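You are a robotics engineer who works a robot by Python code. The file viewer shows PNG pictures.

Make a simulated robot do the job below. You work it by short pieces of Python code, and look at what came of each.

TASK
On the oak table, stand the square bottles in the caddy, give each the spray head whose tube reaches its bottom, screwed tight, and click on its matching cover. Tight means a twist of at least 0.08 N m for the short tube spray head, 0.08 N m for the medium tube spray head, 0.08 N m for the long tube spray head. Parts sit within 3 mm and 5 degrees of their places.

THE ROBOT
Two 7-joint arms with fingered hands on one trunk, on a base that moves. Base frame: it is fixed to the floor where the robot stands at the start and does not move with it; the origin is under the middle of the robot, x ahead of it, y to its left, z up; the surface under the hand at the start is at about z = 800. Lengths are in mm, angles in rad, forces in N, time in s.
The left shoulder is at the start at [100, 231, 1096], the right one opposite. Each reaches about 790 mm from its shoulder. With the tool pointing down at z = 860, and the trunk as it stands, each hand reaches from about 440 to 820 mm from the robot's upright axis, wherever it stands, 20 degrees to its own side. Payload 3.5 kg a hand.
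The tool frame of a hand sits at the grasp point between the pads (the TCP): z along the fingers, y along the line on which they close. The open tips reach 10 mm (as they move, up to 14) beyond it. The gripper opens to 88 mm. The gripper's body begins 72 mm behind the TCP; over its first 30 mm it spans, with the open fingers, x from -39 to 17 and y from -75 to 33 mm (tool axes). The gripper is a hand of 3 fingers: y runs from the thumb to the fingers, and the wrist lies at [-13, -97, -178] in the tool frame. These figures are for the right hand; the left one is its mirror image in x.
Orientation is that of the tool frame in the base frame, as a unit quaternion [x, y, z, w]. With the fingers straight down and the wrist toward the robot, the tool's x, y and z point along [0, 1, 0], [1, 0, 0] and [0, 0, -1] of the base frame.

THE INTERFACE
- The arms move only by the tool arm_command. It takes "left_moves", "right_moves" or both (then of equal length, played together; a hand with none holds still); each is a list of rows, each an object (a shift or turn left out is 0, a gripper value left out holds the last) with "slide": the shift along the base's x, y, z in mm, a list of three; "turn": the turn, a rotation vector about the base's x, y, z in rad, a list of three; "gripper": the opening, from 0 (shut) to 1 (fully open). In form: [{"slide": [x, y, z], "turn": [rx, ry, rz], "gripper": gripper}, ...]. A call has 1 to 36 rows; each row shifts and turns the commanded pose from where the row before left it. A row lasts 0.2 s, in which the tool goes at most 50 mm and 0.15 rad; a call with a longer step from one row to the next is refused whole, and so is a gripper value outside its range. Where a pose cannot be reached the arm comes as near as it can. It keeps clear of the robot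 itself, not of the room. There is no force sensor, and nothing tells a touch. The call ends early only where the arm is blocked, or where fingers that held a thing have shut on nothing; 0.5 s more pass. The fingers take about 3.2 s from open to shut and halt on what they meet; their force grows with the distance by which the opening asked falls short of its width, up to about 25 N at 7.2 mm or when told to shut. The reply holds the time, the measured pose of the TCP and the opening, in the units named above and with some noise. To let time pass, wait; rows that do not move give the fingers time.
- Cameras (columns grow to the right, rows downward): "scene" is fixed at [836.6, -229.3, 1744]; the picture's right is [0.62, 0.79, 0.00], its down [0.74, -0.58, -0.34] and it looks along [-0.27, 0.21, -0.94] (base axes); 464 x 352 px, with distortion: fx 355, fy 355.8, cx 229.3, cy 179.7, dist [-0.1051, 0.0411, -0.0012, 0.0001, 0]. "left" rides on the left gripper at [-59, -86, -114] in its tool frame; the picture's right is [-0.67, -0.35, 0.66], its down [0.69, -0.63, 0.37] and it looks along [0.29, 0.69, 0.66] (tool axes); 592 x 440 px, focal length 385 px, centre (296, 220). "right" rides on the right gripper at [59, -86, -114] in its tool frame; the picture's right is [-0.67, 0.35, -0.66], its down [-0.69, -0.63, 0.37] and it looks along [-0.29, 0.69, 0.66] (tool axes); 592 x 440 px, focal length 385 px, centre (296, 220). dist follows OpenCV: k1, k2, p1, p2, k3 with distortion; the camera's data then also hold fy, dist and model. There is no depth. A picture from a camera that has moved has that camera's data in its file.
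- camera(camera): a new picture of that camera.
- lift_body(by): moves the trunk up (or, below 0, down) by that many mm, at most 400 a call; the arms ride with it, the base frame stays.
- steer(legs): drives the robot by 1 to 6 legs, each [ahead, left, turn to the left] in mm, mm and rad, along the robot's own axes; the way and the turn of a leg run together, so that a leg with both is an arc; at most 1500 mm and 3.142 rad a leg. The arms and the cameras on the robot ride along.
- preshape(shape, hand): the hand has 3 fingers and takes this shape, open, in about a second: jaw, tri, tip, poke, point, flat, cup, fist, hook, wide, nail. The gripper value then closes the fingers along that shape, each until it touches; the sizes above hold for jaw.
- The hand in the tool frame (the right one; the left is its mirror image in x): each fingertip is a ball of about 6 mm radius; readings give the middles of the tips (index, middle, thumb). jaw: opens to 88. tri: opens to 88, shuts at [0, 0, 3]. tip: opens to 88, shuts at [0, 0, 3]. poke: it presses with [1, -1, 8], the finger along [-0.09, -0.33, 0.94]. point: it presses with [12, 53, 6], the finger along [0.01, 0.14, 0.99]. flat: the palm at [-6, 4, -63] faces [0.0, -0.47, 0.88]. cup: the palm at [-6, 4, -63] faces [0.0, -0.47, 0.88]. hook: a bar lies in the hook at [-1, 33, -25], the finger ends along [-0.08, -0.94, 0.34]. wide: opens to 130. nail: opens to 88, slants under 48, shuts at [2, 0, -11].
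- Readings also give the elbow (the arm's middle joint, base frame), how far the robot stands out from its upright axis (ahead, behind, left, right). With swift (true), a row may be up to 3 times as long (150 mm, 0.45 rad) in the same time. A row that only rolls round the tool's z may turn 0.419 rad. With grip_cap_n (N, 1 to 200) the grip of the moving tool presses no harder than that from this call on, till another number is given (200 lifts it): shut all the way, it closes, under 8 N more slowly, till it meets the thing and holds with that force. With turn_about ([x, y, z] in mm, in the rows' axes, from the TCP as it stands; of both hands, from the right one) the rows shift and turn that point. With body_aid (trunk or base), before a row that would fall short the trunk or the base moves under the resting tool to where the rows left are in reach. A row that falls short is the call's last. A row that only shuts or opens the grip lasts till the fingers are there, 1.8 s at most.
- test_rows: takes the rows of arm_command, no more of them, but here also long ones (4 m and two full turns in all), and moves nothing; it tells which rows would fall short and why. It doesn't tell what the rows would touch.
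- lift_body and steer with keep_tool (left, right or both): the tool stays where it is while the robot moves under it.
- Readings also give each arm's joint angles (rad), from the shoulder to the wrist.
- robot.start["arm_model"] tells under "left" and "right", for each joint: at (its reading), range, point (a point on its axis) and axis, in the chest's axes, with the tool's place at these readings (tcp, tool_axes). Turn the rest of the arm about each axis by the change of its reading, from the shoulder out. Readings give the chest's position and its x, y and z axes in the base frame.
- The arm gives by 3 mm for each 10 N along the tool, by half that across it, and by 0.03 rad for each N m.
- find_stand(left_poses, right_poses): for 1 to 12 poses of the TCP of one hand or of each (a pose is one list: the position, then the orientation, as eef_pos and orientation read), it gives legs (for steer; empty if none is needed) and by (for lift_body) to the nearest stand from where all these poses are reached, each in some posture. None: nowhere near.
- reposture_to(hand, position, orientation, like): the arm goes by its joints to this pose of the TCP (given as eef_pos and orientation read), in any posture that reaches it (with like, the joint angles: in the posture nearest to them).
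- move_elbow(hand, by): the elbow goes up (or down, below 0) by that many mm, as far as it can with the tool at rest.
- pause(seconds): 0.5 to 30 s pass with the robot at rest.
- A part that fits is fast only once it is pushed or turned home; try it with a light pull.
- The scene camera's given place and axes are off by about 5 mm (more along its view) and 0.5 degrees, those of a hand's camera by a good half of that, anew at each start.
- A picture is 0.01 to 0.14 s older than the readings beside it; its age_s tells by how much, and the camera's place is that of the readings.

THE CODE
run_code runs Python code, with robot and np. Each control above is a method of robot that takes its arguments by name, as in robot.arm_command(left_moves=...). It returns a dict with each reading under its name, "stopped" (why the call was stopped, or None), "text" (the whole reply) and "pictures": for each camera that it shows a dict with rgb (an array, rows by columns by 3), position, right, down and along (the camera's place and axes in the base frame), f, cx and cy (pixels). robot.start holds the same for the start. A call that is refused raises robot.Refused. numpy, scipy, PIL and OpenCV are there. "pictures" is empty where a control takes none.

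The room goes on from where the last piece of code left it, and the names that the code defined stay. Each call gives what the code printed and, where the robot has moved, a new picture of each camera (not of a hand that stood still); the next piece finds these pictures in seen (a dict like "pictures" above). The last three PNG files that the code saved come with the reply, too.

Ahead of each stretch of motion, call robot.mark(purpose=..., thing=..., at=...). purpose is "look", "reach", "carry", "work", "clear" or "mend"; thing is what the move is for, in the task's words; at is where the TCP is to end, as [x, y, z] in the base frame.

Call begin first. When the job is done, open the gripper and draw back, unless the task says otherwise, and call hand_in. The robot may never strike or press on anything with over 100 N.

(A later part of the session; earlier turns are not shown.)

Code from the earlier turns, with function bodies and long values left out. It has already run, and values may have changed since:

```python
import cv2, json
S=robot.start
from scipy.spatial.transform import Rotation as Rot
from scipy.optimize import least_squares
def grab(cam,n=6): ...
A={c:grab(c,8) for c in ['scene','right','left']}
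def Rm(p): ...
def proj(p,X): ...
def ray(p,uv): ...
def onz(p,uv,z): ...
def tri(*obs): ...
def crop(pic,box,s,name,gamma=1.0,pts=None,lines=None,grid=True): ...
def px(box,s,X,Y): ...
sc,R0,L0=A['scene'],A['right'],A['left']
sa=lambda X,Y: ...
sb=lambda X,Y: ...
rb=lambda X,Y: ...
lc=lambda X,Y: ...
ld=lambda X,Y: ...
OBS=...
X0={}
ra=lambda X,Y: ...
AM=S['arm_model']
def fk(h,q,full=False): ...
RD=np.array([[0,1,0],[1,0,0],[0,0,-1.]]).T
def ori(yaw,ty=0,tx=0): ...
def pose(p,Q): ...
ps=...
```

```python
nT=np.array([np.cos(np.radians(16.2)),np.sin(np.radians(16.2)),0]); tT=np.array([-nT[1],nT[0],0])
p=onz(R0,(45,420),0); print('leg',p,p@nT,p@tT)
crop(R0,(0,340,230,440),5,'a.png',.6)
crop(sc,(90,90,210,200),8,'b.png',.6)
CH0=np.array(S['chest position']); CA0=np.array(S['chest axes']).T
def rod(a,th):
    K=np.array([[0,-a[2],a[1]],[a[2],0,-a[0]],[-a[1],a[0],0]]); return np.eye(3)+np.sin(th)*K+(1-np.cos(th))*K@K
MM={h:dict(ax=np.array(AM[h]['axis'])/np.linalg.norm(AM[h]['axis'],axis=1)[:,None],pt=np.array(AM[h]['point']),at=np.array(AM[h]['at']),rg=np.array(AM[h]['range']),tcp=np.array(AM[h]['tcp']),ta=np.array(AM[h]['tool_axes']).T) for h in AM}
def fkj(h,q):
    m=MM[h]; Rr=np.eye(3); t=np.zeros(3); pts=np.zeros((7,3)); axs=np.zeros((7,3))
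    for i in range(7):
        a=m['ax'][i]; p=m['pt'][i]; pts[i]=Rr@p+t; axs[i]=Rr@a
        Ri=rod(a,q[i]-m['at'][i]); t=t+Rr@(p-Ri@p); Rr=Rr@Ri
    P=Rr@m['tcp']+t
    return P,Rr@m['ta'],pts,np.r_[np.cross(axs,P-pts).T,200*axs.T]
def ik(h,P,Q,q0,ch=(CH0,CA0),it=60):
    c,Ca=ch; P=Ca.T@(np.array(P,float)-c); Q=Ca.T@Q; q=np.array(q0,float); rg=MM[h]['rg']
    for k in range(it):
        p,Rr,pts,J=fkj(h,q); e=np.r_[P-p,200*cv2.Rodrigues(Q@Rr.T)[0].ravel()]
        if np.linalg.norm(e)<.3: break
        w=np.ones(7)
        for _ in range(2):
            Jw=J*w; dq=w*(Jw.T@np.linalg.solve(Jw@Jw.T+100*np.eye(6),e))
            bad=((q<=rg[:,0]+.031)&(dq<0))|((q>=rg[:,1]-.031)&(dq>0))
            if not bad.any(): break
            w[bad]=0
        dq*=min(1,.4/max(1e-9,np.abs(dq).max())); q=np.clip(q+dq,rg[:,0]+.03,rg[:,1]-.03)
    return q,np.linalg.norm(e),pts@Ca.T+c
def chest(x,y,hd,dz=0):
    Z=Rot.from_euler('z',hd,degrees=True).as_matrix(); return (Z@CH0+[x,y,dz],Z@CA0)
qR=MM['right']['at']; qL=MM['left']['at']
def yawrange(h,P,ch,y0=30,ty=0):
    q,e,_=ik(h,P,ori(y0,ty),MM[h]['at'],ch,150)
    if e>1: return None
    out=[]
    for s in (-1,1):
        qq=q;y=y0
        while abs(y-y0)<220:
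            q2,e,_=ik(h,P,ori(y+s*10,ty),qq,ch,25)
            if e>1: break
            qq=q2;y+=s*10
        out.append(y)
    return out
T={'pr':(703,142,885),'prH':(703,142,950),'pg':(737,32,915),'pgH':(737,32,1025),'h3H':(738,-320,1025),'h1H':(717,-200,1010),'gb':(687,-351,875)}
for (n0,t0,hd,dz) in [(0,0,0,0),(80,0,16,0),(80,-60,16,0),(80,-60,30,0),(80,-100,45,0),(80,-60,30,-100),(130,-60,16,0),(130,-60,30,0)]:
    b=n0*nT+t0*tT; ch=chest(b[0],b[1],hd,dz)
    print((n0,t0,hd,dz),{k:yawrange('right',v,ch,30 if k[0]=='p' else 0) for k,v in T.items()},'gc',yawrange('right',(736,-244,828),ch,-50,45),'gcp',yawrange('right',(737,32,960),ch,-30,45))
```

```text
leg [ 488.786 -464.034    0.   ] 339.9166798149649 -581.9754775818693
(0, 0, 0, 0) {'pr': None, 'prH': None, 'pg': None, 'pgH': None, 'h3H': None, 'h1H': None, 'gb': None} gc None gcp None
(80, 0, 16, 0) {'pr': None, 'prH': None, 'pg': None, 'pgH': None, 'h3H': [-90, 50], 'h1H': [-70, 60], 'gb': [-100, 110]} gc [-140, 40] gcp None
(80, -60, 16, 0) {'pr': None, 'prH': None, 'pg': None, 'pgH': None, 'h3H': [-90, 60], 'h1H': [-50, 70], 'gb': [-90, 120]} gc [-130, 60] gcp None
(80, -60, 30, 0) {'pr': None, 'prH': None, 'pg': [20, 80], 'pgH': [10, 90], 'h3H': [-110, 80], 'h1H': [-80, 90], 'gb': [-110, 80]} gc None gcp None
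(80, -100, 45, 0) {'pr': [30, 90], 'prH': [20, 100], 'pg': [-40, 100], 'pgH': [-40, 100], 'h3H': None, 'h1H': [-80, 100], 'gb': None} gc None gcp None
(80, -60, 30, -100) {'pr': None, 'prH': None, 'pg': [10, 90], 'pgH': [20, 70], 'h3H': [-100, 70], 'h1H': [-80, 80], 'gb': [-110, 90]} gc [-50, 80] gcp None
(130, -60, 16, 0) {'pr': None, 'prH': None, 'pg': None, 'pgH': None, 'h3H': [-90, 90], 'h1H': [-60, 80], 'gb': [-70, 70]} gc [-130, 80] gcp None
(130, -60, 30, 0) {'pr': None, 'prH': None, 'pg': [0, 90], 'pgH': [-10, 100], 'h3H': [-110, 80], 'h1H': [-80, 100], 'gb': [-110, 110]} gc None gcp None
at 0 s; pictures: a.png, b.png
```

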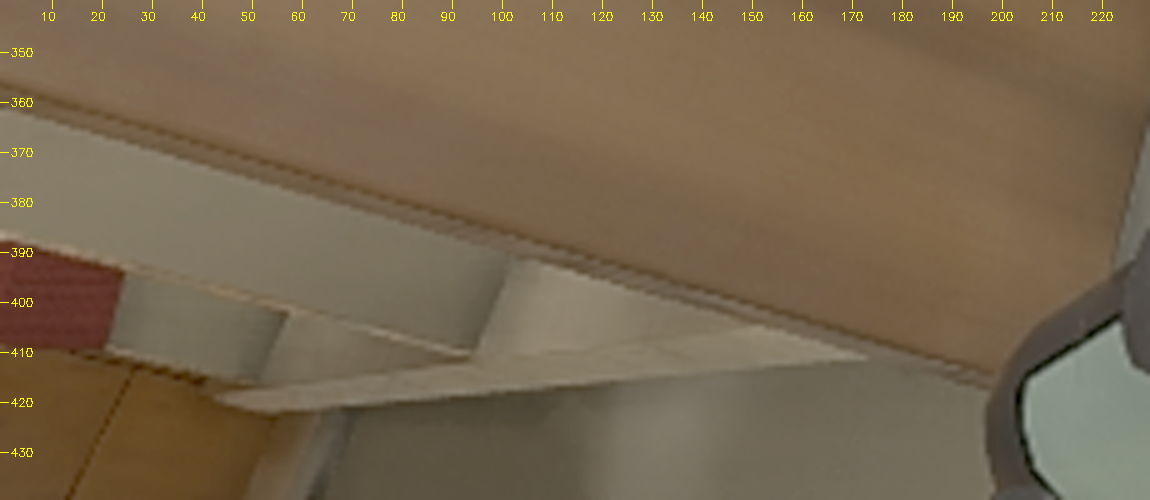

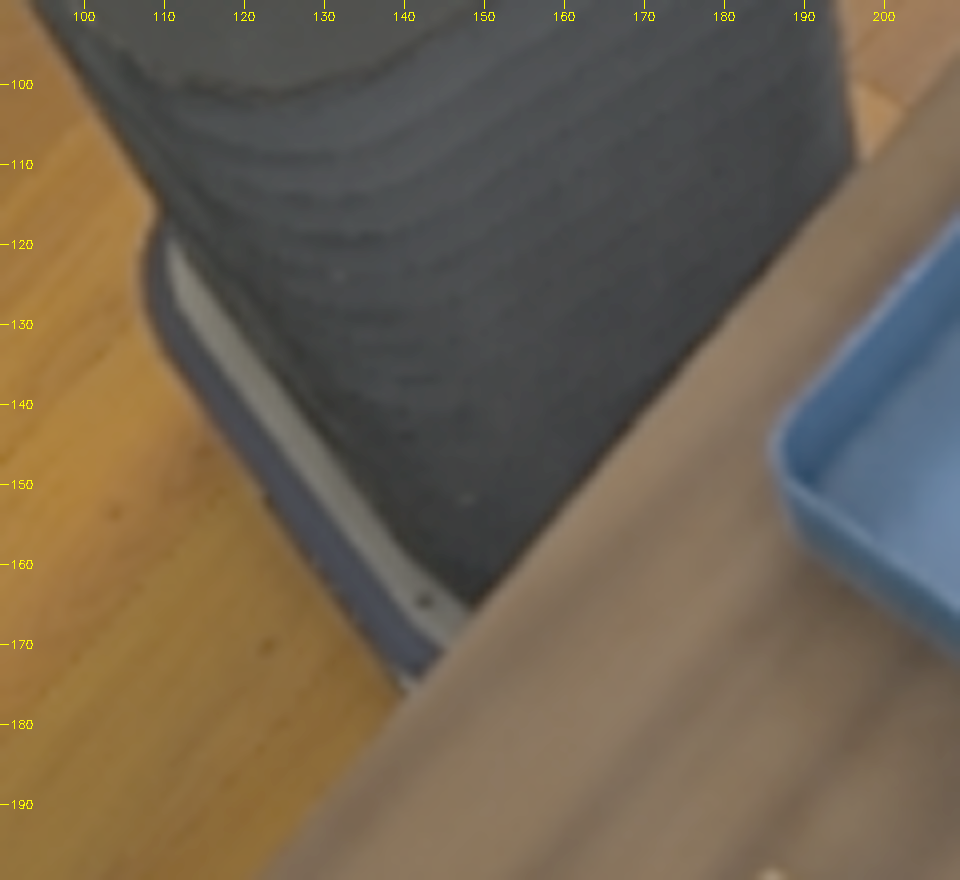

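```python
def cur(h,r): return np.array(r[h+'_eef_pos'],float),Rot.from_quat(r[h+'_orientation']).as_matrix()
def rowto(p0,Q0,p1,Q1): return {'slide':[float(x) for x in np.array(p1)-p0],'turn':[float(x) for x in Rot.from_matrix(Q1@Q0.T).as_rotvec()]}
p0,Q0=cur('right',S)
for x in (700,740,770,800,840,880,920,960):
    r=robot.test_rows(right_moves=[rowto(p0,Q0,(x,-240,880),ori(0))]); print(x,r['text'])
    q,e,pts=ik('right',(x,-240,880),ori(0),qR,it=200); print('   mine',round(e,1),q)
print(fk('right',qR,True)[2]@CA0.T+CH0)
```

```text
700 right hand would fall short: row 1 (row 1: joint 1, 2 at its end (1 is at the shoulder); short by 105.0 mm and 0.0 rad; another posture of the arm reaches the last pose; with body_aid the robot looks for a place from which the rows are in reach)
right fingertips at the last pose, as now bent (base frame): [[748.0, -235.0, 879.0], [749.0, -249.0, 878.0], [649.0, -240.0, 880.0]]
   mine 177.6 [-1.122  2.536  1.056  1.559  1.403 -0.52   1.246]
740 right hand would fall short: row 1 (row 1: joint 1, 2 at its end (1 is at the shoulder); short by 146.0 mm and 0.0 rad; another posture of the arm reaches the last pose; with body_aid the robot looks for a place from which the rows are in reach)
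right fingertips at the last pose, as now bent (base frame): [[788.0, -235.0, 879.0], [789.0, -249.0, 878.0], [689.0, -240.0, 880.0]]
   mine 114.5 [-1.122  2.536  1.104  1.507  1.381 -0.483  1.208]
770 right hand would fall short: row 1 (row 1: joint 1, 2 at its end (1 is at the shoulder); short by 176.0 mm and 0.0 rad; another posture of the arm reaches the last pose; with body_aid the robot looks for a place from which the rows are in reach)
right fingertips at the last pose, as now bent (base frame): [[818.0, -235.0, 879.0], [819.0, -249.0, 878.0], [719.0, -240.0, 880.0]]
   mine 138.1 [-1.122  2.536  1.49   1.366  1.489 -0.609  0.968]
800 right hand would fall short: row 1 (row 1: joint 1, 2 at its end (1 is at the shoulder); short by 206.0 mm and 0.0 rad; the last pose is in reach with the trunk moved by -150.0 mm; with body_aid the robot looks for a place from which the rows are in reach)
right fingertips at the last pose, as now bent (base frame): [[848.0, -235.0, 879.0], [849.0, -249.0, 878.0], [749.0, -240.0, 880.0]]
   mine 162.4 [-1.122  2.536  1.485  1.343  1.494 -0.541  0.914]
840 right hand would fall short: row 1 (row 1: joint 1, 2 at its end (1 is at the shoulder); short by 247.0 mm and 0.0 rad; the last pose is in reach with the trunk moved by -150.0 mm; with body_aid the robot looks for a place from which the rows are in reach)
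right fingertips at the last pose, as now bent (base frame): [[888.0, -235.0, 879.0], [889.0, -249.0, 878.0], [789.0, -240.0, 880.0]]
   mine 302.9 [-1.122  2.536  1.135  1.397  1.245 -0.302  1.184]
880 right hand would fall short: row 1 (row 1: joint 1, 2 at its end (1 is at the shoulder); short by 286.0 mm and 0.0 rad; no clear posture reaches the last pose from here; it does with the base 100.0 mm ahead and 0.0 to the left and the trunk moved by -150.0; with body_aid the robot looks for a place from which the rows are in reach)
right fingertips at the last pose, as now bent (base frame): [[928.0, -235.0, 879.0], [929.0, -249.0, 878.0], [829.0, -240.0, 880.0]]
   mine 344.4 [-1.122  2.536  1.167  1.361  1.187 -0.259  1.186]
920 right hand would fall short: row 1 (row 1: joint 2 at its end (1 is at the shoulder); short by 327.0 mm and 0.0 rad; no clear posture reaches the last pose from here; it does with the base 200.0 mm ahead and 0.0 to the left; with body_aid the robot looks for a place from which the rows are in reach)
right fingertips at the last pose, as now bent (base frame): [[968.0, -235.0, 879.0], [969.0, -249.0, 878.0], [869.0, -240.0, 880.0]]
   mine 387.2 [-1.122  2.536  1.204  1.327  1.126 -0.224  1.193]
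960 right hand would fall short: row 1 (row 1: joint 2 at its end (1 is at the shoulder); short by 367.0 mm and 0.0 rad; no clear posture reaches the last pose from here; it does with the base 200.0 mm ahead and 0.0 to the left and the trunk moved by -150.0; with body_aid the robot looks for a place from which the rows are in reach)
right fingertips at the last pose, as now bent (base frame): [[1008.0, -235.0, 879.0], [1009.0, -249.0, 878.0], [909.0, -240.0, 880.0]]
   mine 422.3 [-1.122  2.536  1.25   1.298  1.042 -0.203  1.229]
[[  76.495 -173.093 1070.936]
 [  88.296 -239.393 1071.713]
 [  76.656 -303.339 1134.495]
 [  75.502 -446.154 1292.141]
 [ 162.205 -421.975 1325.41 ]
 [ 334.395 -334.586 1347.886]
 [ 367.644 -334.553 1304.019]]
at 0 s; pictures: scene
```

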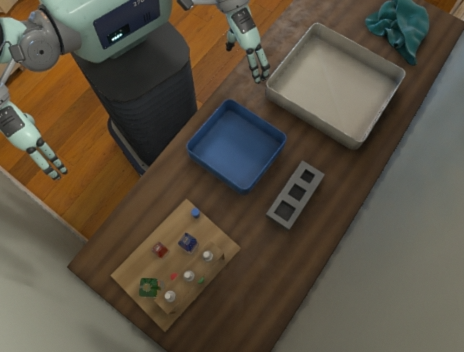

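```python
import time
t0=time.time()
for z in (700,880,1050):
    out=[]
    for x in range(760,900,15):
        r=robot.find_stand(right_poses=[pose((x,-250,z),ori(0))])
        out.append((x,len(r['legs']),r['by']))
    print(z,out,time.time()-t0)
```

```text
700 [(760, 1, -100.0), (775, 1, -100.0), (790, 2, -100.0), (805, 2, -100.0), (820, 2, -100.0), (835, 2, -100.0), (850, 2, -100.0), (865, 2, -100.0), (880, 2, -100.0), (895, 2, -100.0)] 4.0375449657440186
880 [(760, 1, -100.0), (775, 2, 0.0), (790, 2, 0.0), (805, 2, -100.0), (820, 2, -100.0), (835, 2, 0.0), (850, 2, -100.0), (865, 2, -100.0), (880, 2, -100.0), (895, 2, -100.0)] 8.277302742004395
1050 [(760, 2, 0.0), (775, 2, 0.0), (790, 2, 0.0), (805, 2, 0.0), (820, 2, 0.0), (835, 2, 0.0), (850, 2, 0.0), (865, 2, 0.0), (880, 2, 0.0), (895, 2, 0.0)] 12.64415693283081
at 0 s; pictures: scene
```

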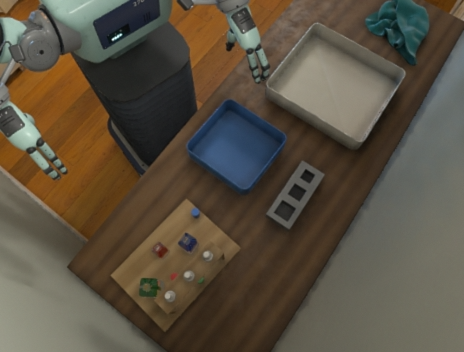

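```python
import re
def kind(x,z):
    t=robot.test_rows(right_moves=[rowto(p0,Q0,(x,-240,z),ori(0))])['text']
    if 'no clear' in t: return 'no'
    m=re.search(r'in reach with the trunk moved by (-?[\d.]+)',t)
    if m: return m.group(1)
    if 'another posture' in t or 'fall short' not in t: return '0'
    return t[:200]
for z in (600,750,880,1000,1100):
    print(z,[(x,kind(x,z)) for x in range(700,900,15)])
# max reach of my model
best=0
for q4 in (0.035,0.2,0.4):
    q=qR.copy(); q[3]=q4; P,Q,pts=fk('right',q,True); w=P+Q@np.array([-13,-97,-178]); print(q4,np.linalg.norm(w-pts[1]),np.linalg.norm(pts[5]-pts[1]))
```

```text
600 [(700, '0'), (715, '-100.0'), (730, '-100.0'), (745, '-100.0'), (760, '-100.0'), (775, '-150.0'), (790, '-150.0'), (805, '-150.0'), (820, '-150.0'), (835, '-150.0'), (850, '-150.0'), (865, 'no'), (880, 'no'), (895, 'no')]
750 [(700, '0'), (715, '0'), (730, '0'), (745, '0'), (760, '0'), (775, '-100.0'), (790, '-100.0'), (805, '-150.0'), (820, '-150.0'), (835, '-100.0'), (850, '-150.0'), (865, '-150.0'), (880, 'no'), (895, 'no')]
880 [(700, '0'), (715, '0'), (730, '0'), (745, '0'), (760, '0'), (775, '0'), (790, '-100.0'), (805, '-50.0'), (820, '-100.0'), (835, '-150.0'), (850, 'no'), (865, 'no'), (880, 'no'), (895, 'no')]
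1000 [(700, '0'), (715, '0'), (730, '0'), (745, '0'), (760, '0'), (775, '0'), (790, '-50.0'), (805, 'no'), (820, 'no'), (835, 'no'), (850, 'no'), (865, 'no'), (880, 'no'), (895, 'no')]
1100 [(700, '0'), (715, '0'), (730, '0'), (745, '0'), (760, '0'), (775, 'no'), (790, 'no'), (805, 'no'), (820, 'no'), (835, 'no'), (850, 'no'), (865, 'no'), (880, 'no'), (895, 'no')]
0.035 587.6982635809026 587.9437754676381
0.2 589.6371581538582 589.852135874956
0.4 586.6144182248235 586.7903416543934
at 0 s; pictures: scene
```

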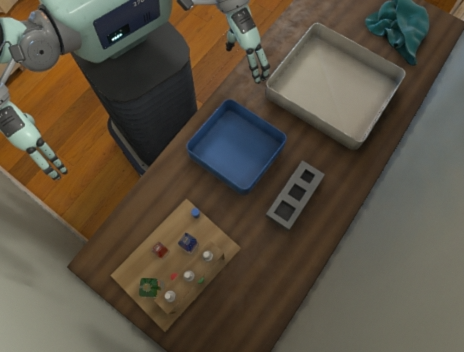

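```python
def chest(n0,t0,hd,dz=0):
    b=n0*nT+t0*tT; Z=Rot.from_euler('z',hd,degrees=True).as_matrix()
    Ca=Rot.from_euler('y',-dz*0.13,degrees=True).as_matrix()@CA0
    sh=np.array([47.7,0,4.2]); c=CH0+CA0@sh+[-.66*dz,0,dz]-Ca@sh
    return (Z@c+b,Z@Ca)
rng=np.random.default_rng(0)
ch=chest(60,-60,30,-80)
for k in range(25):
    q,e,pts=ik('right',(622,-283,950),ori(15),rng.uniform(MM['right']['rg'][:,0],MM['right']['rg'][:,1]),ch,80)
    if e<1: print(q,pts[3].round(0),round(pts[3]@tT))
```

```text
[ 2.934  0.508  1.75   2.334 -1.266 -1.369 -1.638] [ 471.  -79. 1271.] -207
[ 2.916  0.504  1.744  2.334 -1.25  -1.394 -1.631] [ 475.  -76. 1268.] -206
[-0.23   1.167  1.406  2.286 -2.458  2.21   2.845] [ 388. -469.  928.] -558
[-0.084  1.146  1.357  2.289 -2.622  2.401  2.704] [ 407. -456.  907.] -552
[-0.036  1.139  1.341  2.289 -2.688  2.472  2.646] [ 414. -452.  901.] -549
[2.924 0.505 1.747 2.335 1.1   1.383 0.722] [ 473.  -77. 1270.] -206
[ 0.141  1.104  1.288  2.292  2.631 -2.832  1.709] [ 439. -432.  879.] -537
[-1.122  1.167  1.736  2.286  2.041 -1.328  0.862] [ 300. -482. 1078.] -547
[ 2.11   0.488  1.433  2.336  0.517  2.826 -0.092] [ 599.  -47. 1071.] -212
[ 2.923  0.505  1.746  2.335 -1.255 -1.385 -1.634] [ 474.  -77. 1269.] -206
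[-0.204  1.164  1.396  2.287  2.263 -2.241  1.287] [ 392. -467.  924.] -557
at 0 s; pictures: none, as the robot has not moved
```

```python
def W(n,t,z): return n*nT+t*tT+np.array([0,0,z])
def NT(p): return np.array([p@nT,p@tT,p[2]])
for n in (800,850,900,1000,1200):
    r=robot.find_stand(right_poses=[pose(W(n,-100,1000),ori(16))]); 
    print(n,r['text'].replace('\n',' '), (np.r_[r['legs'][0][:2],0]@nT if r.get('legs') else None))
from scipy.spatial.transform import Slerp
def follow(h,q,way,ch,verbose=False):
    c,Ca=ch; P,Q=fk(h,q); P=Ca@P+c; Q=Ca@Q; res=[]; 
    for name,P1,Q1 in way:
        P1=np.array(P1,float); rv=Rot.from_matrix(Q1@Q.T).as_rotvec(); n=int(max(np.linalg.norm(P1-P)/25,np.linalg.norm(rv)/.1))+1; em=0
        for i in range(1,n+1):
            q,e,pts=ik(h,P+(P1-P)*i/n,Rot.from_rotvec(rv*i/n).as_matrix()@Q,q,ch,15); em=max(em,e)
        P,Q=P1,Q1; res.append((name,round(em,1)))
        if verbose: print(name,round(em,1),q.round(2),NT(pts[3]).round(0))
    return q,res
way=[('red',(622,-283,850),ori(11)),('up',(622,-283,980),ori(11)),('pr',(703,142,950),ori(17)),('pr',(703,142,855),ori(17)),('up',(703,142,950),ori(17)),
('gb',(687,-351,950),ori(50)),('gb',(687,-351,875),ori(50)),('gb',(687,-351,990),ori(50)),('pg',(737,32,880),ori(17)),
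('h3',(738,-320,915),ori(40)),('h3',(738,-320,1025),ori(40)),('pgH',(737,32,1025),ori(95)),('pg',(737,32,905),ori(95)),('s',(737,32,905),ori(10)),('s',(737,32,905),ori(-55)),
('h2',(727,-260,915),ori(40)),('h2',(727,-260,990),ori(40)),('prH',(703,142,990),ori(100)),('pr',(703,142,875),ori(100)),('s',(703,142,875),ori(30)),('s',(703,142,875),ori(-40)),
('gc0',(640,-260,900),ori(-75,45)),('gc',(736,-244,828),ori(-75,45)),('gc0',(640,-260,900),ori(-75,45)),('gcp',(737,32,990),ori(-40,45)),('rcp',(703,142,900),ori(-30,45))]
for st in [(80,40,16.2,0),(80,40,16.2,-50),(50,0,30,0)]:
    ch=chest(*st)
    for q0 in ([2.6,.7,1.6,2,1.1,1.4,.7],[2.6,.7,1.6,2,-1.2,-1.4,-1.6],[2.2,1.1,-1.2,2,-2,2,-2],[2.2,1.1,1.2,2,-2,2,-2],[1,1,0,2,2.4,-1.6,1],[0,1.2,1.,2,2.4,-1.6,1]):
        q,e,pts=ik('right',(622,-283,980),ori(11),q0,ch,150)
        if e>1: print(st,q0,'no'); continue
        _,res=follow('right',q,way,ch); print(st,q.round(2),NT(pts[3]).round(0),[(i,)+r for i,r in enumerate(res) if r[1]>2])
```

```text
800 legs: [[0.0, 75.0, 0.0], [0.0, 0.0, 1.047]] by: 0.0 20.924332952942194
850 legs: [[75.0, 0.0, 0.0], [0.0, 0.0, 1.571]] by: 0.0 72.02202642577073
900 legs: [[75.0, 0.0, 0.0], [0.0, 0.0, 1.571]] by: 100.0 72.02202642577073
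1000 legs: None by: None None
1200 legs: None by: None None
(80, 40, 16.2, 0) [2.43 0.42 2.1  2.02 1.34 1.46 0.85] [ 427. -185. 1271.] [(2, 'pr', np.float64(3.6)), (3, 'pr', np.float64(17.3)), (4, 'up', np.float64(14.8)), (14, 's', np.float64(43.8)), (20, 's', np.float64(97.1)), (21, 'gc0', np.float64(113.1)), (22, 'gc', np.float64(157.7)), (23, 'gc0', np.float64(135.6)), (24, 'gcp', np.float64(112.4)), (25, 'rcp', np.float64(135.2))]
(80, 40, 16.2, 0) [ 2.5   0.47  2.15  2.02 -1.05 -1.35 -1.51] [ 413. -194. 1289.] [(2, 'pr', np.float64(3.5)), (3, 'pr', np.float64(17.2)), (4, 'up', np.float64(14.8)), (19, 's', np.float64(3.7)), (20, 's', np.float64(127.2)), (21, 'gc0', np.float64(34.5)), (25, 'rcp', np.float64(54.5))]
(80, 40, 16.2, 0) [2.2, 1.1, -1.2, 2, -2, 2, -2] no
(80, 40, 16.2, 0) [2.2, 1.1, 1.2, 2, -2, 2, -2] no
(80, 40, 16.2, 0) [ 0.19  1.23  0.64  1.98  1.87 -2.    0.96] [ 196. -488.  983.] [(14, 's', np.float64(13.3))]
(80, 40, 16.2, 0) [-0.03  1.4   0.68  1.97  1.85 -1.7   0.88] [ 166. -501. 1035.] [(21, 'gc0', np.float64(56.5)), (22, 'gc', np.float64(64.8))]
(80, 40, 16.2, -50) [2.62 0.42 1.91 2.07 1.15 1.58 0.82] [ 444. -176. 1245.] [(2, 'pr', np.float64(4.0)), (3, 'pr', np.float64(23.4)), (4, 'up', np.float64(19.4)), (14, 's', np.float64(35.4)), (19, 's', np.float64(8.1)), (20, 's', np.float64(239.3)), (21, 'gc0', np.float64(223.8)), (25, 'rcp', np.float64(56.2))]
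(80, 40, 16.2, -50) [ 2.69  0.45  1.96  2.06 -1.13 -1.48 -1.43] [ 430. -181. 1261.] [(2, 'pr', np.float64(3.9)), (3, 'pr', np.float64(23.3)), (4, 'up', np.float64(19.4)), (19, 's', np.float64(7.9)), (20, 's', np.float64(138.2)), (21, 'gc0', np.float64(40.7)), (25, 'rcp', np.float64(56.1))]
(80, 40, 16.2, -50) [2.2, 1.1, -1.2, 2, -2, 2, -2] no
(80, 40, 16.2, -50) [2.2, 1.1, 1.2, 2, -2, 2, -2] no
(80, 40, 16.2, -50) [ 0.23  1.29  0.88  2.01  2.1  -2.2   1.1 ] [ 224. -494.  953.] [(21, 'gc0', np.float64(47.4)), (22, 'gc', np.float64(54.4)), (23, 'gc0', np.float64(47.3)), (24, 'gcp', np.float64(33.9))]
(80, 40, 16.2, -50) [-0.14  1.44  1.02  2.    2.03 -1.83  0.94] [ 182. -502. 1008.] [(2, 'pr', np.float64(115.4)), (3, 'pr', np.float64(219.3)), (4, 'up', np.float64(189.8)), (5, 'gb', np.float64(60.9)), (8, 'pg', np.float64(5.5)), (11, 'pgH', np.float64(32.0)), (12, 'pg', np.float64(29.4)), (13, 's', np.float64(23.6)), (14, 's', np.float64(177.3)), (15, 'h2', np.float64(107.3)), (17, 'prH', np.float64(129.3)), (18, 'pr', np.float64(110.7)), (19, 's', np.float64(181.6)), (20, 's', np.float64(235.0)), (21, 'gc0', np.float64(192.9)), (22, 'gc', np.float64(54.4)), (23, 'gc0', np.float64(47.3)), (24, 'gcp', np.float64(33.9))]
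(50, 0, 30, 0) [2.46 0.61 1.96 2.12 1.33 1.41 0.79] [ 436. -194. 1289.] [(17, 'prH', np.float64(5.8)), (20, 's', np.float64(39.3)), (21, 'gc0', np.float64(110.6)), (25, 'rcp', np.float64(16.3))]
(50, 0, 30, 0) [ 2.52  0.63  1.98  2.11 -1.06 -1.33 -1.59] [ 425. -200. 1301.] [(25, 'rcp', np.float64(16.3))]
(50, 0, 30, 0) [ 1.48  2.49 -1.47  2.13 -1.67  0.86 -2.97] [ 139. -472. 1208.] [(5, 'gb', np.float64(89.1)), (8, 'pg', np.float64(84.6)), (9, 'h3', np.float64(78.8)), (10, 'h3', np.float64(125.5)), (11, 'pgH', np.float64(292.1)), (12, 'pg', np.float64(287.0)), (13, 's', np.float64(121.1)), (14, 's', np.float64(64.2)), (15, 'h2', np.float64(201.1)), (16, 'h2', np.float64(198.2)), (17, 'prH', np.float64(263.0)), (18, 'pr', np.float64(157.2)), (19, 's', np.float64(112.8)), (20, 's', np.float64(196.9)), (21, 'gc0', np.float64(188.1)), (22, 'gc', np.float64(51.0)), (23, 'gc0', np.float64(51.0)), (24, 'gcp', np.float64(17.1)), (25, 'rcp', np.float64(38.6))]
(50, 0, 30, 0) [2.2, 1.1, 1.2, 2, -2, 2, -2] no
(50, 0, 30, 0) [ 0.    1.05  1.02  2.09  1.97 -2.31  1.13] [ 233. -484.  943.] [(21, 'gc0', np.float64(57.0)), (22, 'gc', np.float64(67.5)), (23, 'gc0', np.float64(59.7)), (24, 'gcp', np.float64(41.8))]
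(50, 0, 30, 0) [-0.3   1.18  1.07  2.08  1.88 -1.93  1.  ] [ 190. -509.  996.] [(2, 'pr', np.float64(181.2)), (3, 'pr', np.float64(195.6)), (4, 'up', np.float64(56.2)), (5, 'gb', np.float64(19.5)), (11, 'pgH', np.float64(20.0)), (12, 'pg', np.float64(34.0)), (13, 's', np.float64(26.1)), (14, 's', np.float64(60.5)), (15, 'h2', np.float64(43.8)), (17, 'prH', np.float64(45.2)), (18, 'pr', np.float64(66.5)), (19, 's', np.float64(61.7)), (20, 's', np.float64(207.2)), (21, 'gc0', np.float64(97.3)), (22, 'gc', np.float64(67.5)), (23, 'gc0', np.float64(59.7)), (24, 'gcp', np.float64(41.8))]
at 0 s; pictures: scene
```

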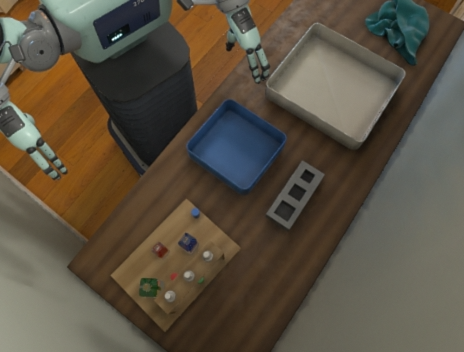

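```python
ch=chest(80,50,16.2,0)
q,e,pts=ik('right',(622,-283,980),ori(11),[0.19,1.23,0.64,1.98,1.87,-2.,0.96],ch,150)
follow('right',q,way,ch,True)
s25=lambda X,Y:px((0,0),2.5,X,Y); h2=lambda X,Y:px((0,0),2,X,Y)
print(tri((sc,s25(610,474)),(L0,h2(985,360))))
print(tri((sc,s25(716,347)),(L0,h2(767,645))))
for z in (860,880): print(NT(onz(L0,h2(540,760),z)),NT(onz(L0,h2(730,860),z)),NT(onz(sc,s25(890,355),z)),NT(onz(sc,s25(670,215),z)))
crop(sc,(255,10,420,160),7,'a.png')
crop(L0,(130,330,400,440),4,'b.png',.8)
```

```text
red 0.0 [ 0.14  0.84  0.58  1.98  1.49 -1.86  0.66] [ 176. -424.  879.]
up 0.0 [ 0.21  1.21  0.66  1.95  1.87 -2.02  0.93] [ 198. -476.  978.]
pr 0.0 [ 1.36  0.64 -0.62  1.57  1.37 -2.02  1.51] [ 457. -277. 1005.]
pr 0.0 [ 1.19  0.6  -0.69  1.56  1.13 -1.79  1.43] [ 436. -282.  954.]
up 0.0 [ 1.35  0.63 -0.62  1.57  1.37 -2.03  1.51] [ 457. -277. 1003.]
gb 0.0 [ 0.52  1.29  0.39  1.19  2.2  -2.01 -0.16] [ 256. -472. 1010.]
gb 0.0 [ 0.45  1.14  0.43  1.2   2.05 -1.91 -0.29] [ 250. -460.  964.]
gb 0.0 [ 0.6   1.37  0.34  1.15  2.29 -2.07 -0.1 ] [ 262. -475. 1036.]
pg 0.0 [ 1.05  0.79 -0.45  1.63  1.24 -1.78  1.19] [ 402. -345.  953.]
h3 0.0 [ 0.65  1.25  0.16  1.15  1.98 -1.72 -0.13] [ 283. -461. 1003.]
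h3 0.0 [ 0.93  1.39  0.04  1.05  2.14 -1.95  0.02] [ 304. -461. 1067.]
pgH 0.0 [ 1.51  0.77 -0.34  0.93  2.29 -2.23 -0.13] [ 458. -304. 1070.]
pg 0.0 [ 1.25  0.7  -0.28  1.03  2.07 -2.03 -0.34] [ 440. -309.  992.]
s 0.0 [ 1.11  0.79 -0.47  1.64  1.28 -1.92  1.38] [ 413. -341.  967.]
s 0.2 [ 1.57  0.75 -1.1   1.3   1.88 -2.53  2.97] [ 465. -284. 1064.]
h2 0.0 [ 0.6   1.46 -0.17  1.39  2.09 -1.35 -0.06] [ 259. -477. 1050.]
h2 0.0 [ 0.78  1.54 -0.2   1.35  2.2  -1.52  0.03] [ 269. -475. 1083.]
prH 0.0 [ 1.56  0.66 -0.6   0.99  2.24 -1.92 -0.22] [ 471. -264. 1064.]
pr 0.0 [ 1.34  0.6  -0.59  1.03  2.05 -1.73 -0.41] [ 458. -268.  997.]
s 0.0 [ 1.28  0.73 -0.79  1.57  1.28 -1.59  1.18] [ 440. -307.  990.]
s 0.0 [ 1.48  0.45 -0.92  1.24  1.6  -2.56  2.82] [ 473. -208. 1011.]
gc0 52.9 [ 2.46  2.23 -2.54  2.3   0.9  -1.36  2.97] [ 139. -480. 1113.]
gc 61.6 [ 0.38  1.12 -0.22  1.88  0.68 -1.69  2.91] [ 241. -450.  937.]
gc0 0.0 [ 0.04  1.15  0.2   2.3   0.95 -2.    2.97] [ 167. -467.  949.]
gcp 0.0 [ 1.04  0.86 -0.4   1.95  1.06 -2.    2.63] [ 394. -364.  964.]
rcp 0.0 [ 1.02  0.66 -0.65  1.88  0.76 -1.77  2.59] [ 404. -311.  921.]
(array([632.25 , -21.203, 866.683]), [array([-0.03, -0.01]), array([-0.07,  0.05])])
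(array([589.849, 162.663, 864.912]), [array([-0.27,  0.18]), array([-0.8 ,  0.38])])
[699.77  148.622 860.   ] [562.459  88.367 860.   ] [775.32  101.914 860.   ] [474.741 109.808 860.   ]
[683.916 136.552 880.   ] [553.736  79.426 880.   ] [774.507  89.346 880.   ] [480.729  97.062 880.   ]
at 0 s; pictures: a.png, b.png
```

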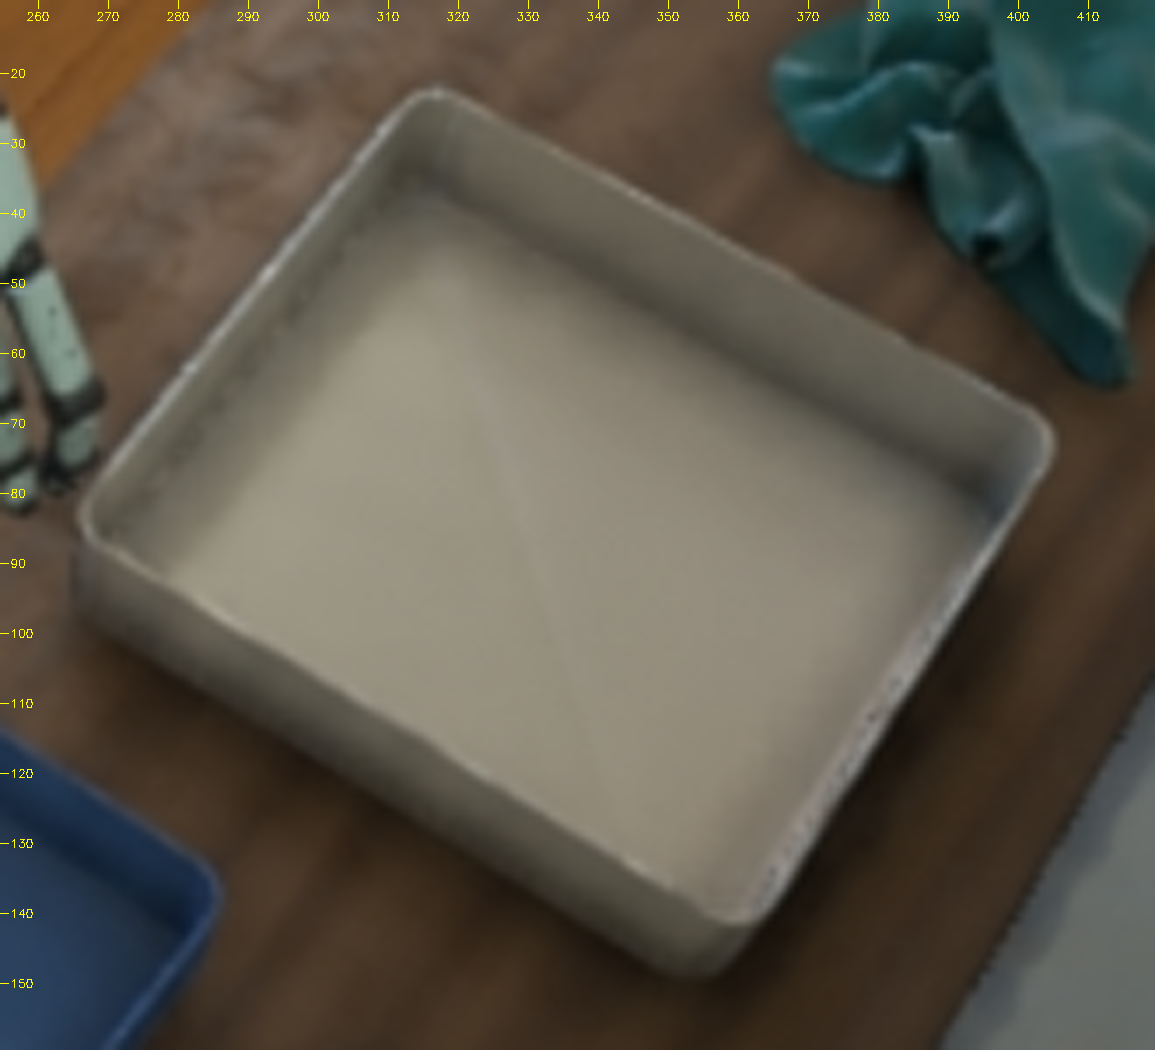

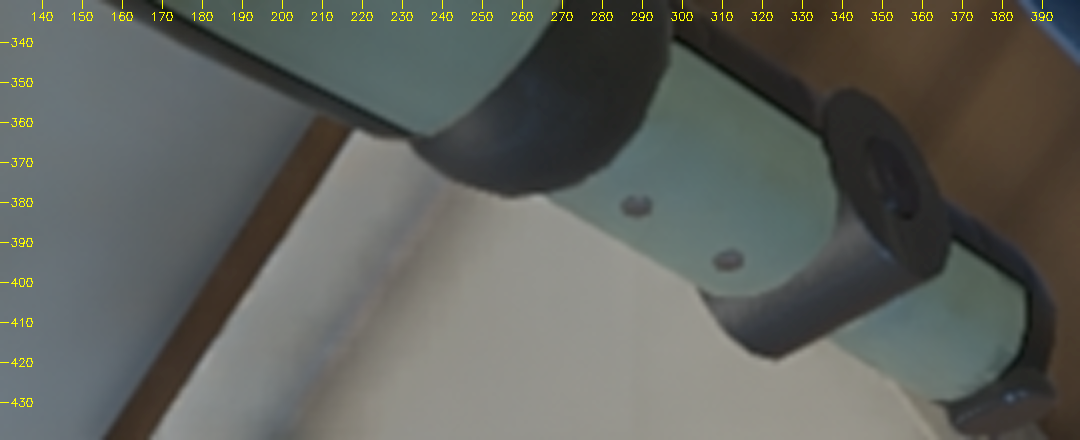

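```python
th=np.radians(16.2); d=W(80,50,0)[:2]
M=np.array([[np.sin(th),-(1-np.cos(th))],[1-np.cos(th),np.sin(th)]])/th
a=np.linalg.solve(M,d); print(a)
at=Rot.from_euler('z',th).apply(p0)+np.r_[d,0]
robot.mark(purpose='reach',thing='square bottles',at=[float(x) for x in at])
last=robot.steer(legs=[[float(a[0]),float(a[1]),float(th)]])
print(last['text'])
```

```text
[72.398 60.976]
time: 1.9
left_eef_pos: [506.1, 286.1, 1128.8]
left_orientation: [0.604, 0.797, -0.001, -0.001]
left_gripper_width: 87.7
left_shape: jaw
left_fingertips: [[-5.3, 49.3, 1.8], [9.0, 50.2, 3.6], [-0.3, -50.8, 1.5]]
left_joint angles: [2.164, 1.075, -1.169, 1.941, 2.192, -2.021, 2.025]
left_elbow: [274.4, 517.8, 1239.0]
right_eef_pos: [568.2, -122.6, 1169.2]
right_orientation: [0.605, 0.796, 0.0, -0.002]
right_gripper_width: 87.8
right_shape: jaw
right_fingertips: [[4.9, 48.8, 1.9], [-8.8, 50.1, 2.7], [0.0, -50.2, 1.1]]
right_joint angles: [0.604, 2.393, 0.07, 1.93, 2.545, -1.312, 0.894]
right_elbow: [254.6, -341.5, 1289.8]
trunk travel left (down, up): [-161.0, 294.0]
robot x, y, heading: [60.1, 68.5, 0.276]
stands out: [550.0, 253.0, 434.0, 524.0]
chest position: [103.0, 81.1, 1078.9]
chest axes: [[0.9376, 0.262, -0.2287], [-0.269, 0.9631, 0.0006], [0.2204, 0.061, 0.9735]]
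at 2 s; pictures: scene, right, left
```

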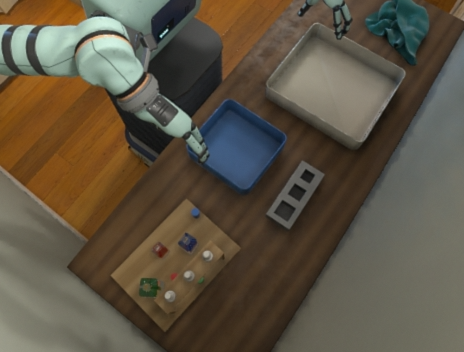

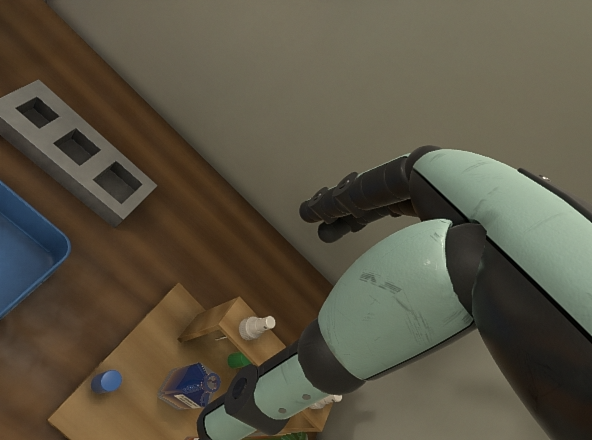

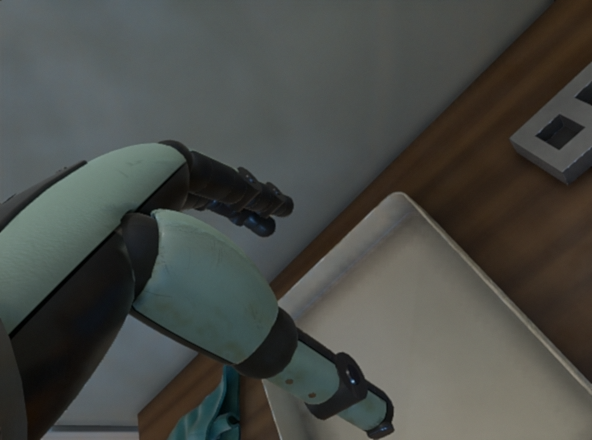

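```python
R1=grab('right',8); L1=grab('left',8); sc1=grab('scene',8)
print(R1['position'],seen['right']['position'],last['pictures']['right']['position'] if 'right' in last['pictures'] else None)
from scipy.ndimage import map_coordinates, gaussian_filter1d
def sample(im,xy):
    return np.stack([map_coordinates(im[...,c].astype(float),[xy[...,1],xy[...,0]],order=1,mode='nearest') for c in range(3)],-1)
def edgepts(pic,q,nrm,w=3,thr=2.5):
    s=np.arange(-w-2,w+2.01,.25); xy=q[:,None]+nrm[:,None]*s[None,:,None]
    v=sample(pic['rgb'],xy); g=np.linalg.norm(gaussian_filter1d(v,3,axis=1,order=1),axis=2)*4
    g[:,np.abs(s)>w]=0; k=g.argmax(1); ok=(g.max(1)>thr)&(np.abs(s[k])<w-.3); i=np.arange(len(q))
    k=np.clip(k,1,len(s)-2); a,b,c=g[i,k-1],g[i,k],g[i,k+1]; d=s[k]+.25*.5*(a-c)/(a-2*b+c-1e-9)
    H,Wd=pic['rgb'].shape[:2]; ok&=(q[:,0]>3)&(q[:,0]<Wd-4)&(q[:,1]>3)&(q[:,1]<H-4)
    return q+nrm*d[:,None],ok,d
def linefit(pic,a,b,w=3,m=2.5):
    a=np.array(a,float);b=np.array(b,float)
    for it in range(2):
        L=np.linalg.norm(b-a); u=(b-a)/L; n=np.array([-u[1],u[0]]); t=np.linspace(m,L-m,max(5,int(L/1.5)))
        p,ok,d=edgepts(pic,a+u*t[:,None],np.tile(n,(len(t),1)),w if it==0 else 2)
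        if ok.sum()<4: return None
        r=least_squares(lambda c:c[0]+c[1]*t[ok]/L-d[ok],[np.median(d[ok]),0],loss='cauchy',f_scale=.2).x
        a,b=a+n*r[0],b+n*(r[0]+r[1])
    return a,b
def quad(pic,c,w=3):
    ls=[linefit(pic,c[i],c[(i+1)%4],w) for i in range(4)]; out=[]
    H,Wd=pic['rgb'].shape[:2]
    for i in range(4):
        if ls[i] is None or ls[i-1] is None: out.append(None); continue
        l1=np.cross(np.r_[ls[i][0],1],np.r_[ls[i][1],1]); l2=np.cross(np.r_[ls[i-1][0],1],np.r_[ls[i-1][1],1]); x=np.cross(l1,l2); x=x[:2]/x[2]
        out.append(x if (-10<x[0]<Wd+10 and -10<x[1]<H+10) else None)
    return out
cn=[f'{a}_{b}' for a in ('c','pg','pb','pr') for b in ('fr','nr','nl','fl')]
crop(R1,(0,70,170,240),6,'a.png',.8,pts=[X0[k] for k in cn])
crop(R1,(30,270,350,440),3.6,'b.png',.8,pts=[X0[k] for k in X0 if k not in cn])
crop(L1,(490,50,592,200),7,'c.png',.6,pts=[X0[k] for k in cn])
```

```text
[ 470.1  -88.9 1282. ] [ 470.1  -88.9 1282. ] None
at 2 s; pictures: a.png, b.png, c.png
```

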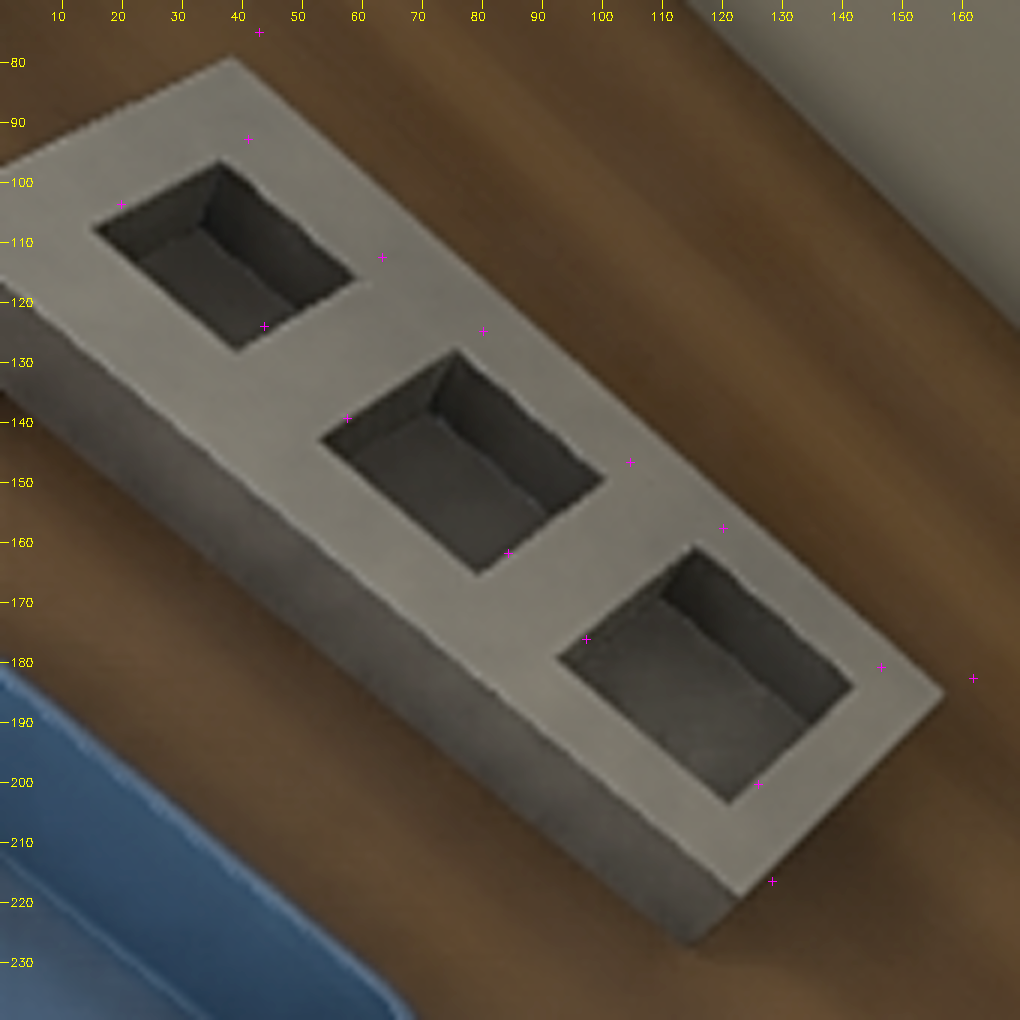

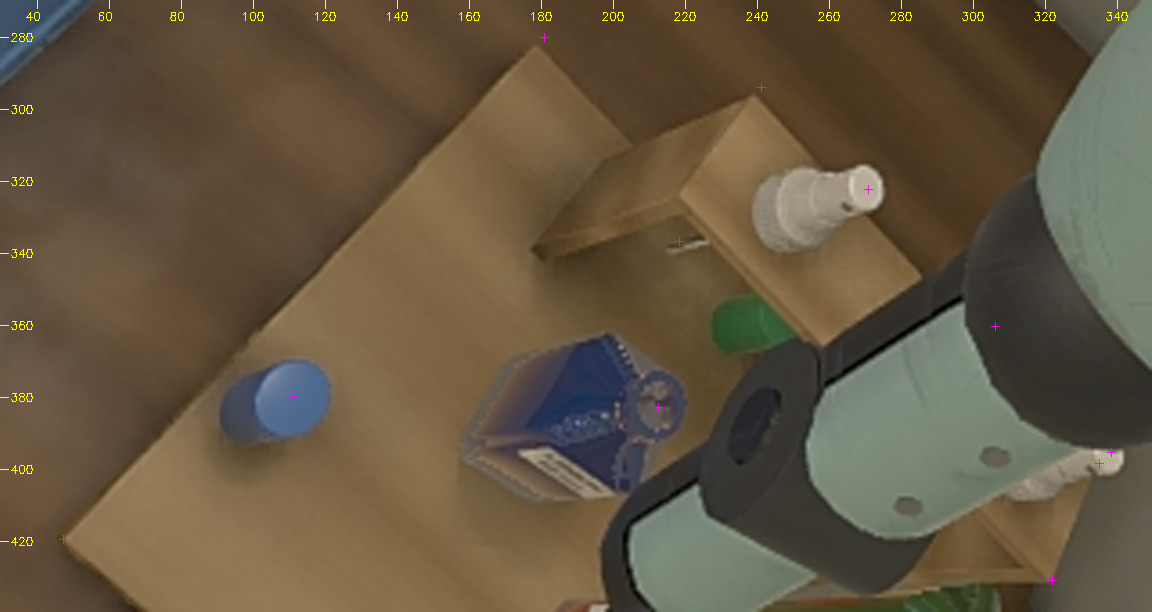

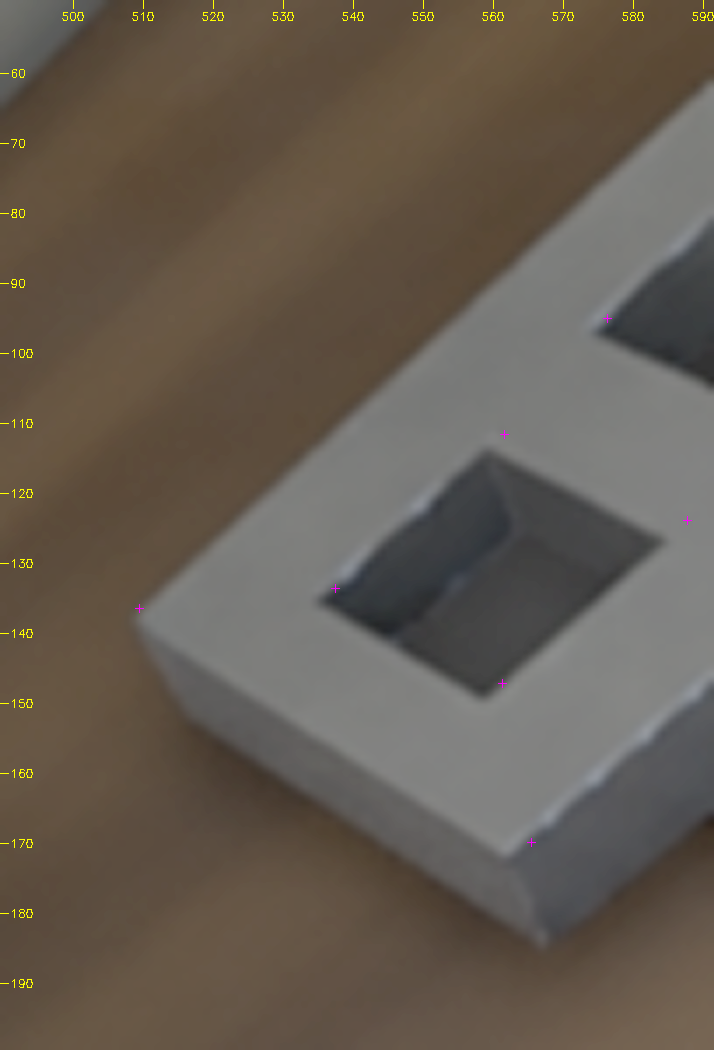

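```python
CAMT={'right':(np.array([59,-86,-114.]),None),'left':None}
for h,p,r in (('right',R0,S),('right',R1,last),('left',L0,S),('left',L1,last)):
    P,Q=cur(h,r); print(h,Q.T@(p['position']-P),(Rm(p)@Q).ravel())
def circ(c,r,n=40,Q=np.eye(3)):
    a=np.linspace(0,2*np.pi,n); return np.array(c)+r*np.c_[np.cos(a),np.sin(a),0*a]@Q.T
def ball(p,c,r):
    d=c-p['position']; d/=np.linalg.norm(d); u=np.cross(d,[0,0,1]); u/=np.linalg.norm(u); return circ(c,r,30,np.c_[u,np.cross(d,u),d])
P,Q=cur('right',S); tp=np.array(S['right_fingertips'])@Q.T+P
crop(R0,(285,175,365,255),10,'a.png',.7,pts=tp,lines=[ball(R0,c,6) for c in tp])
crop(R0,(180,380,260,440),10,'c.png',.7,pts=tp,lines=[ball(R0,c,6) for c in tp])
P,Q=cur('left',S); tp=np.array(S['left_fingertips'])@Q.T+P
crop(L0,(230,170,310,250),10,'b.png',.6,pts=tp,lines=[ball(L0,c,6) for c in tp])
```

```text
right [  58.619  -87.    -112.835] [-0.67   0.349 -0.655 -0.686 -0.629  0.366 -0.284  0.695  0.66 ]
right [  59.089  -85.771 -112.405] [-0.67   0.349 -0.655 -0.686 -0.629  0.366 -0.284  0.695  0.661]
left [ -59.624  -83.124 -114.297] [-0.669 -0.347  0.658  0.686 -0.629  0.366  0.287  0.696  0.659]
left [ -58.865  -84.594 -116.586] [-0.67  -0.348  0.656  0.686 -0.629  0.367  0.285  0.695  0.66 ]
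at 2 s; pictures: a.png, c.png, b.png
```

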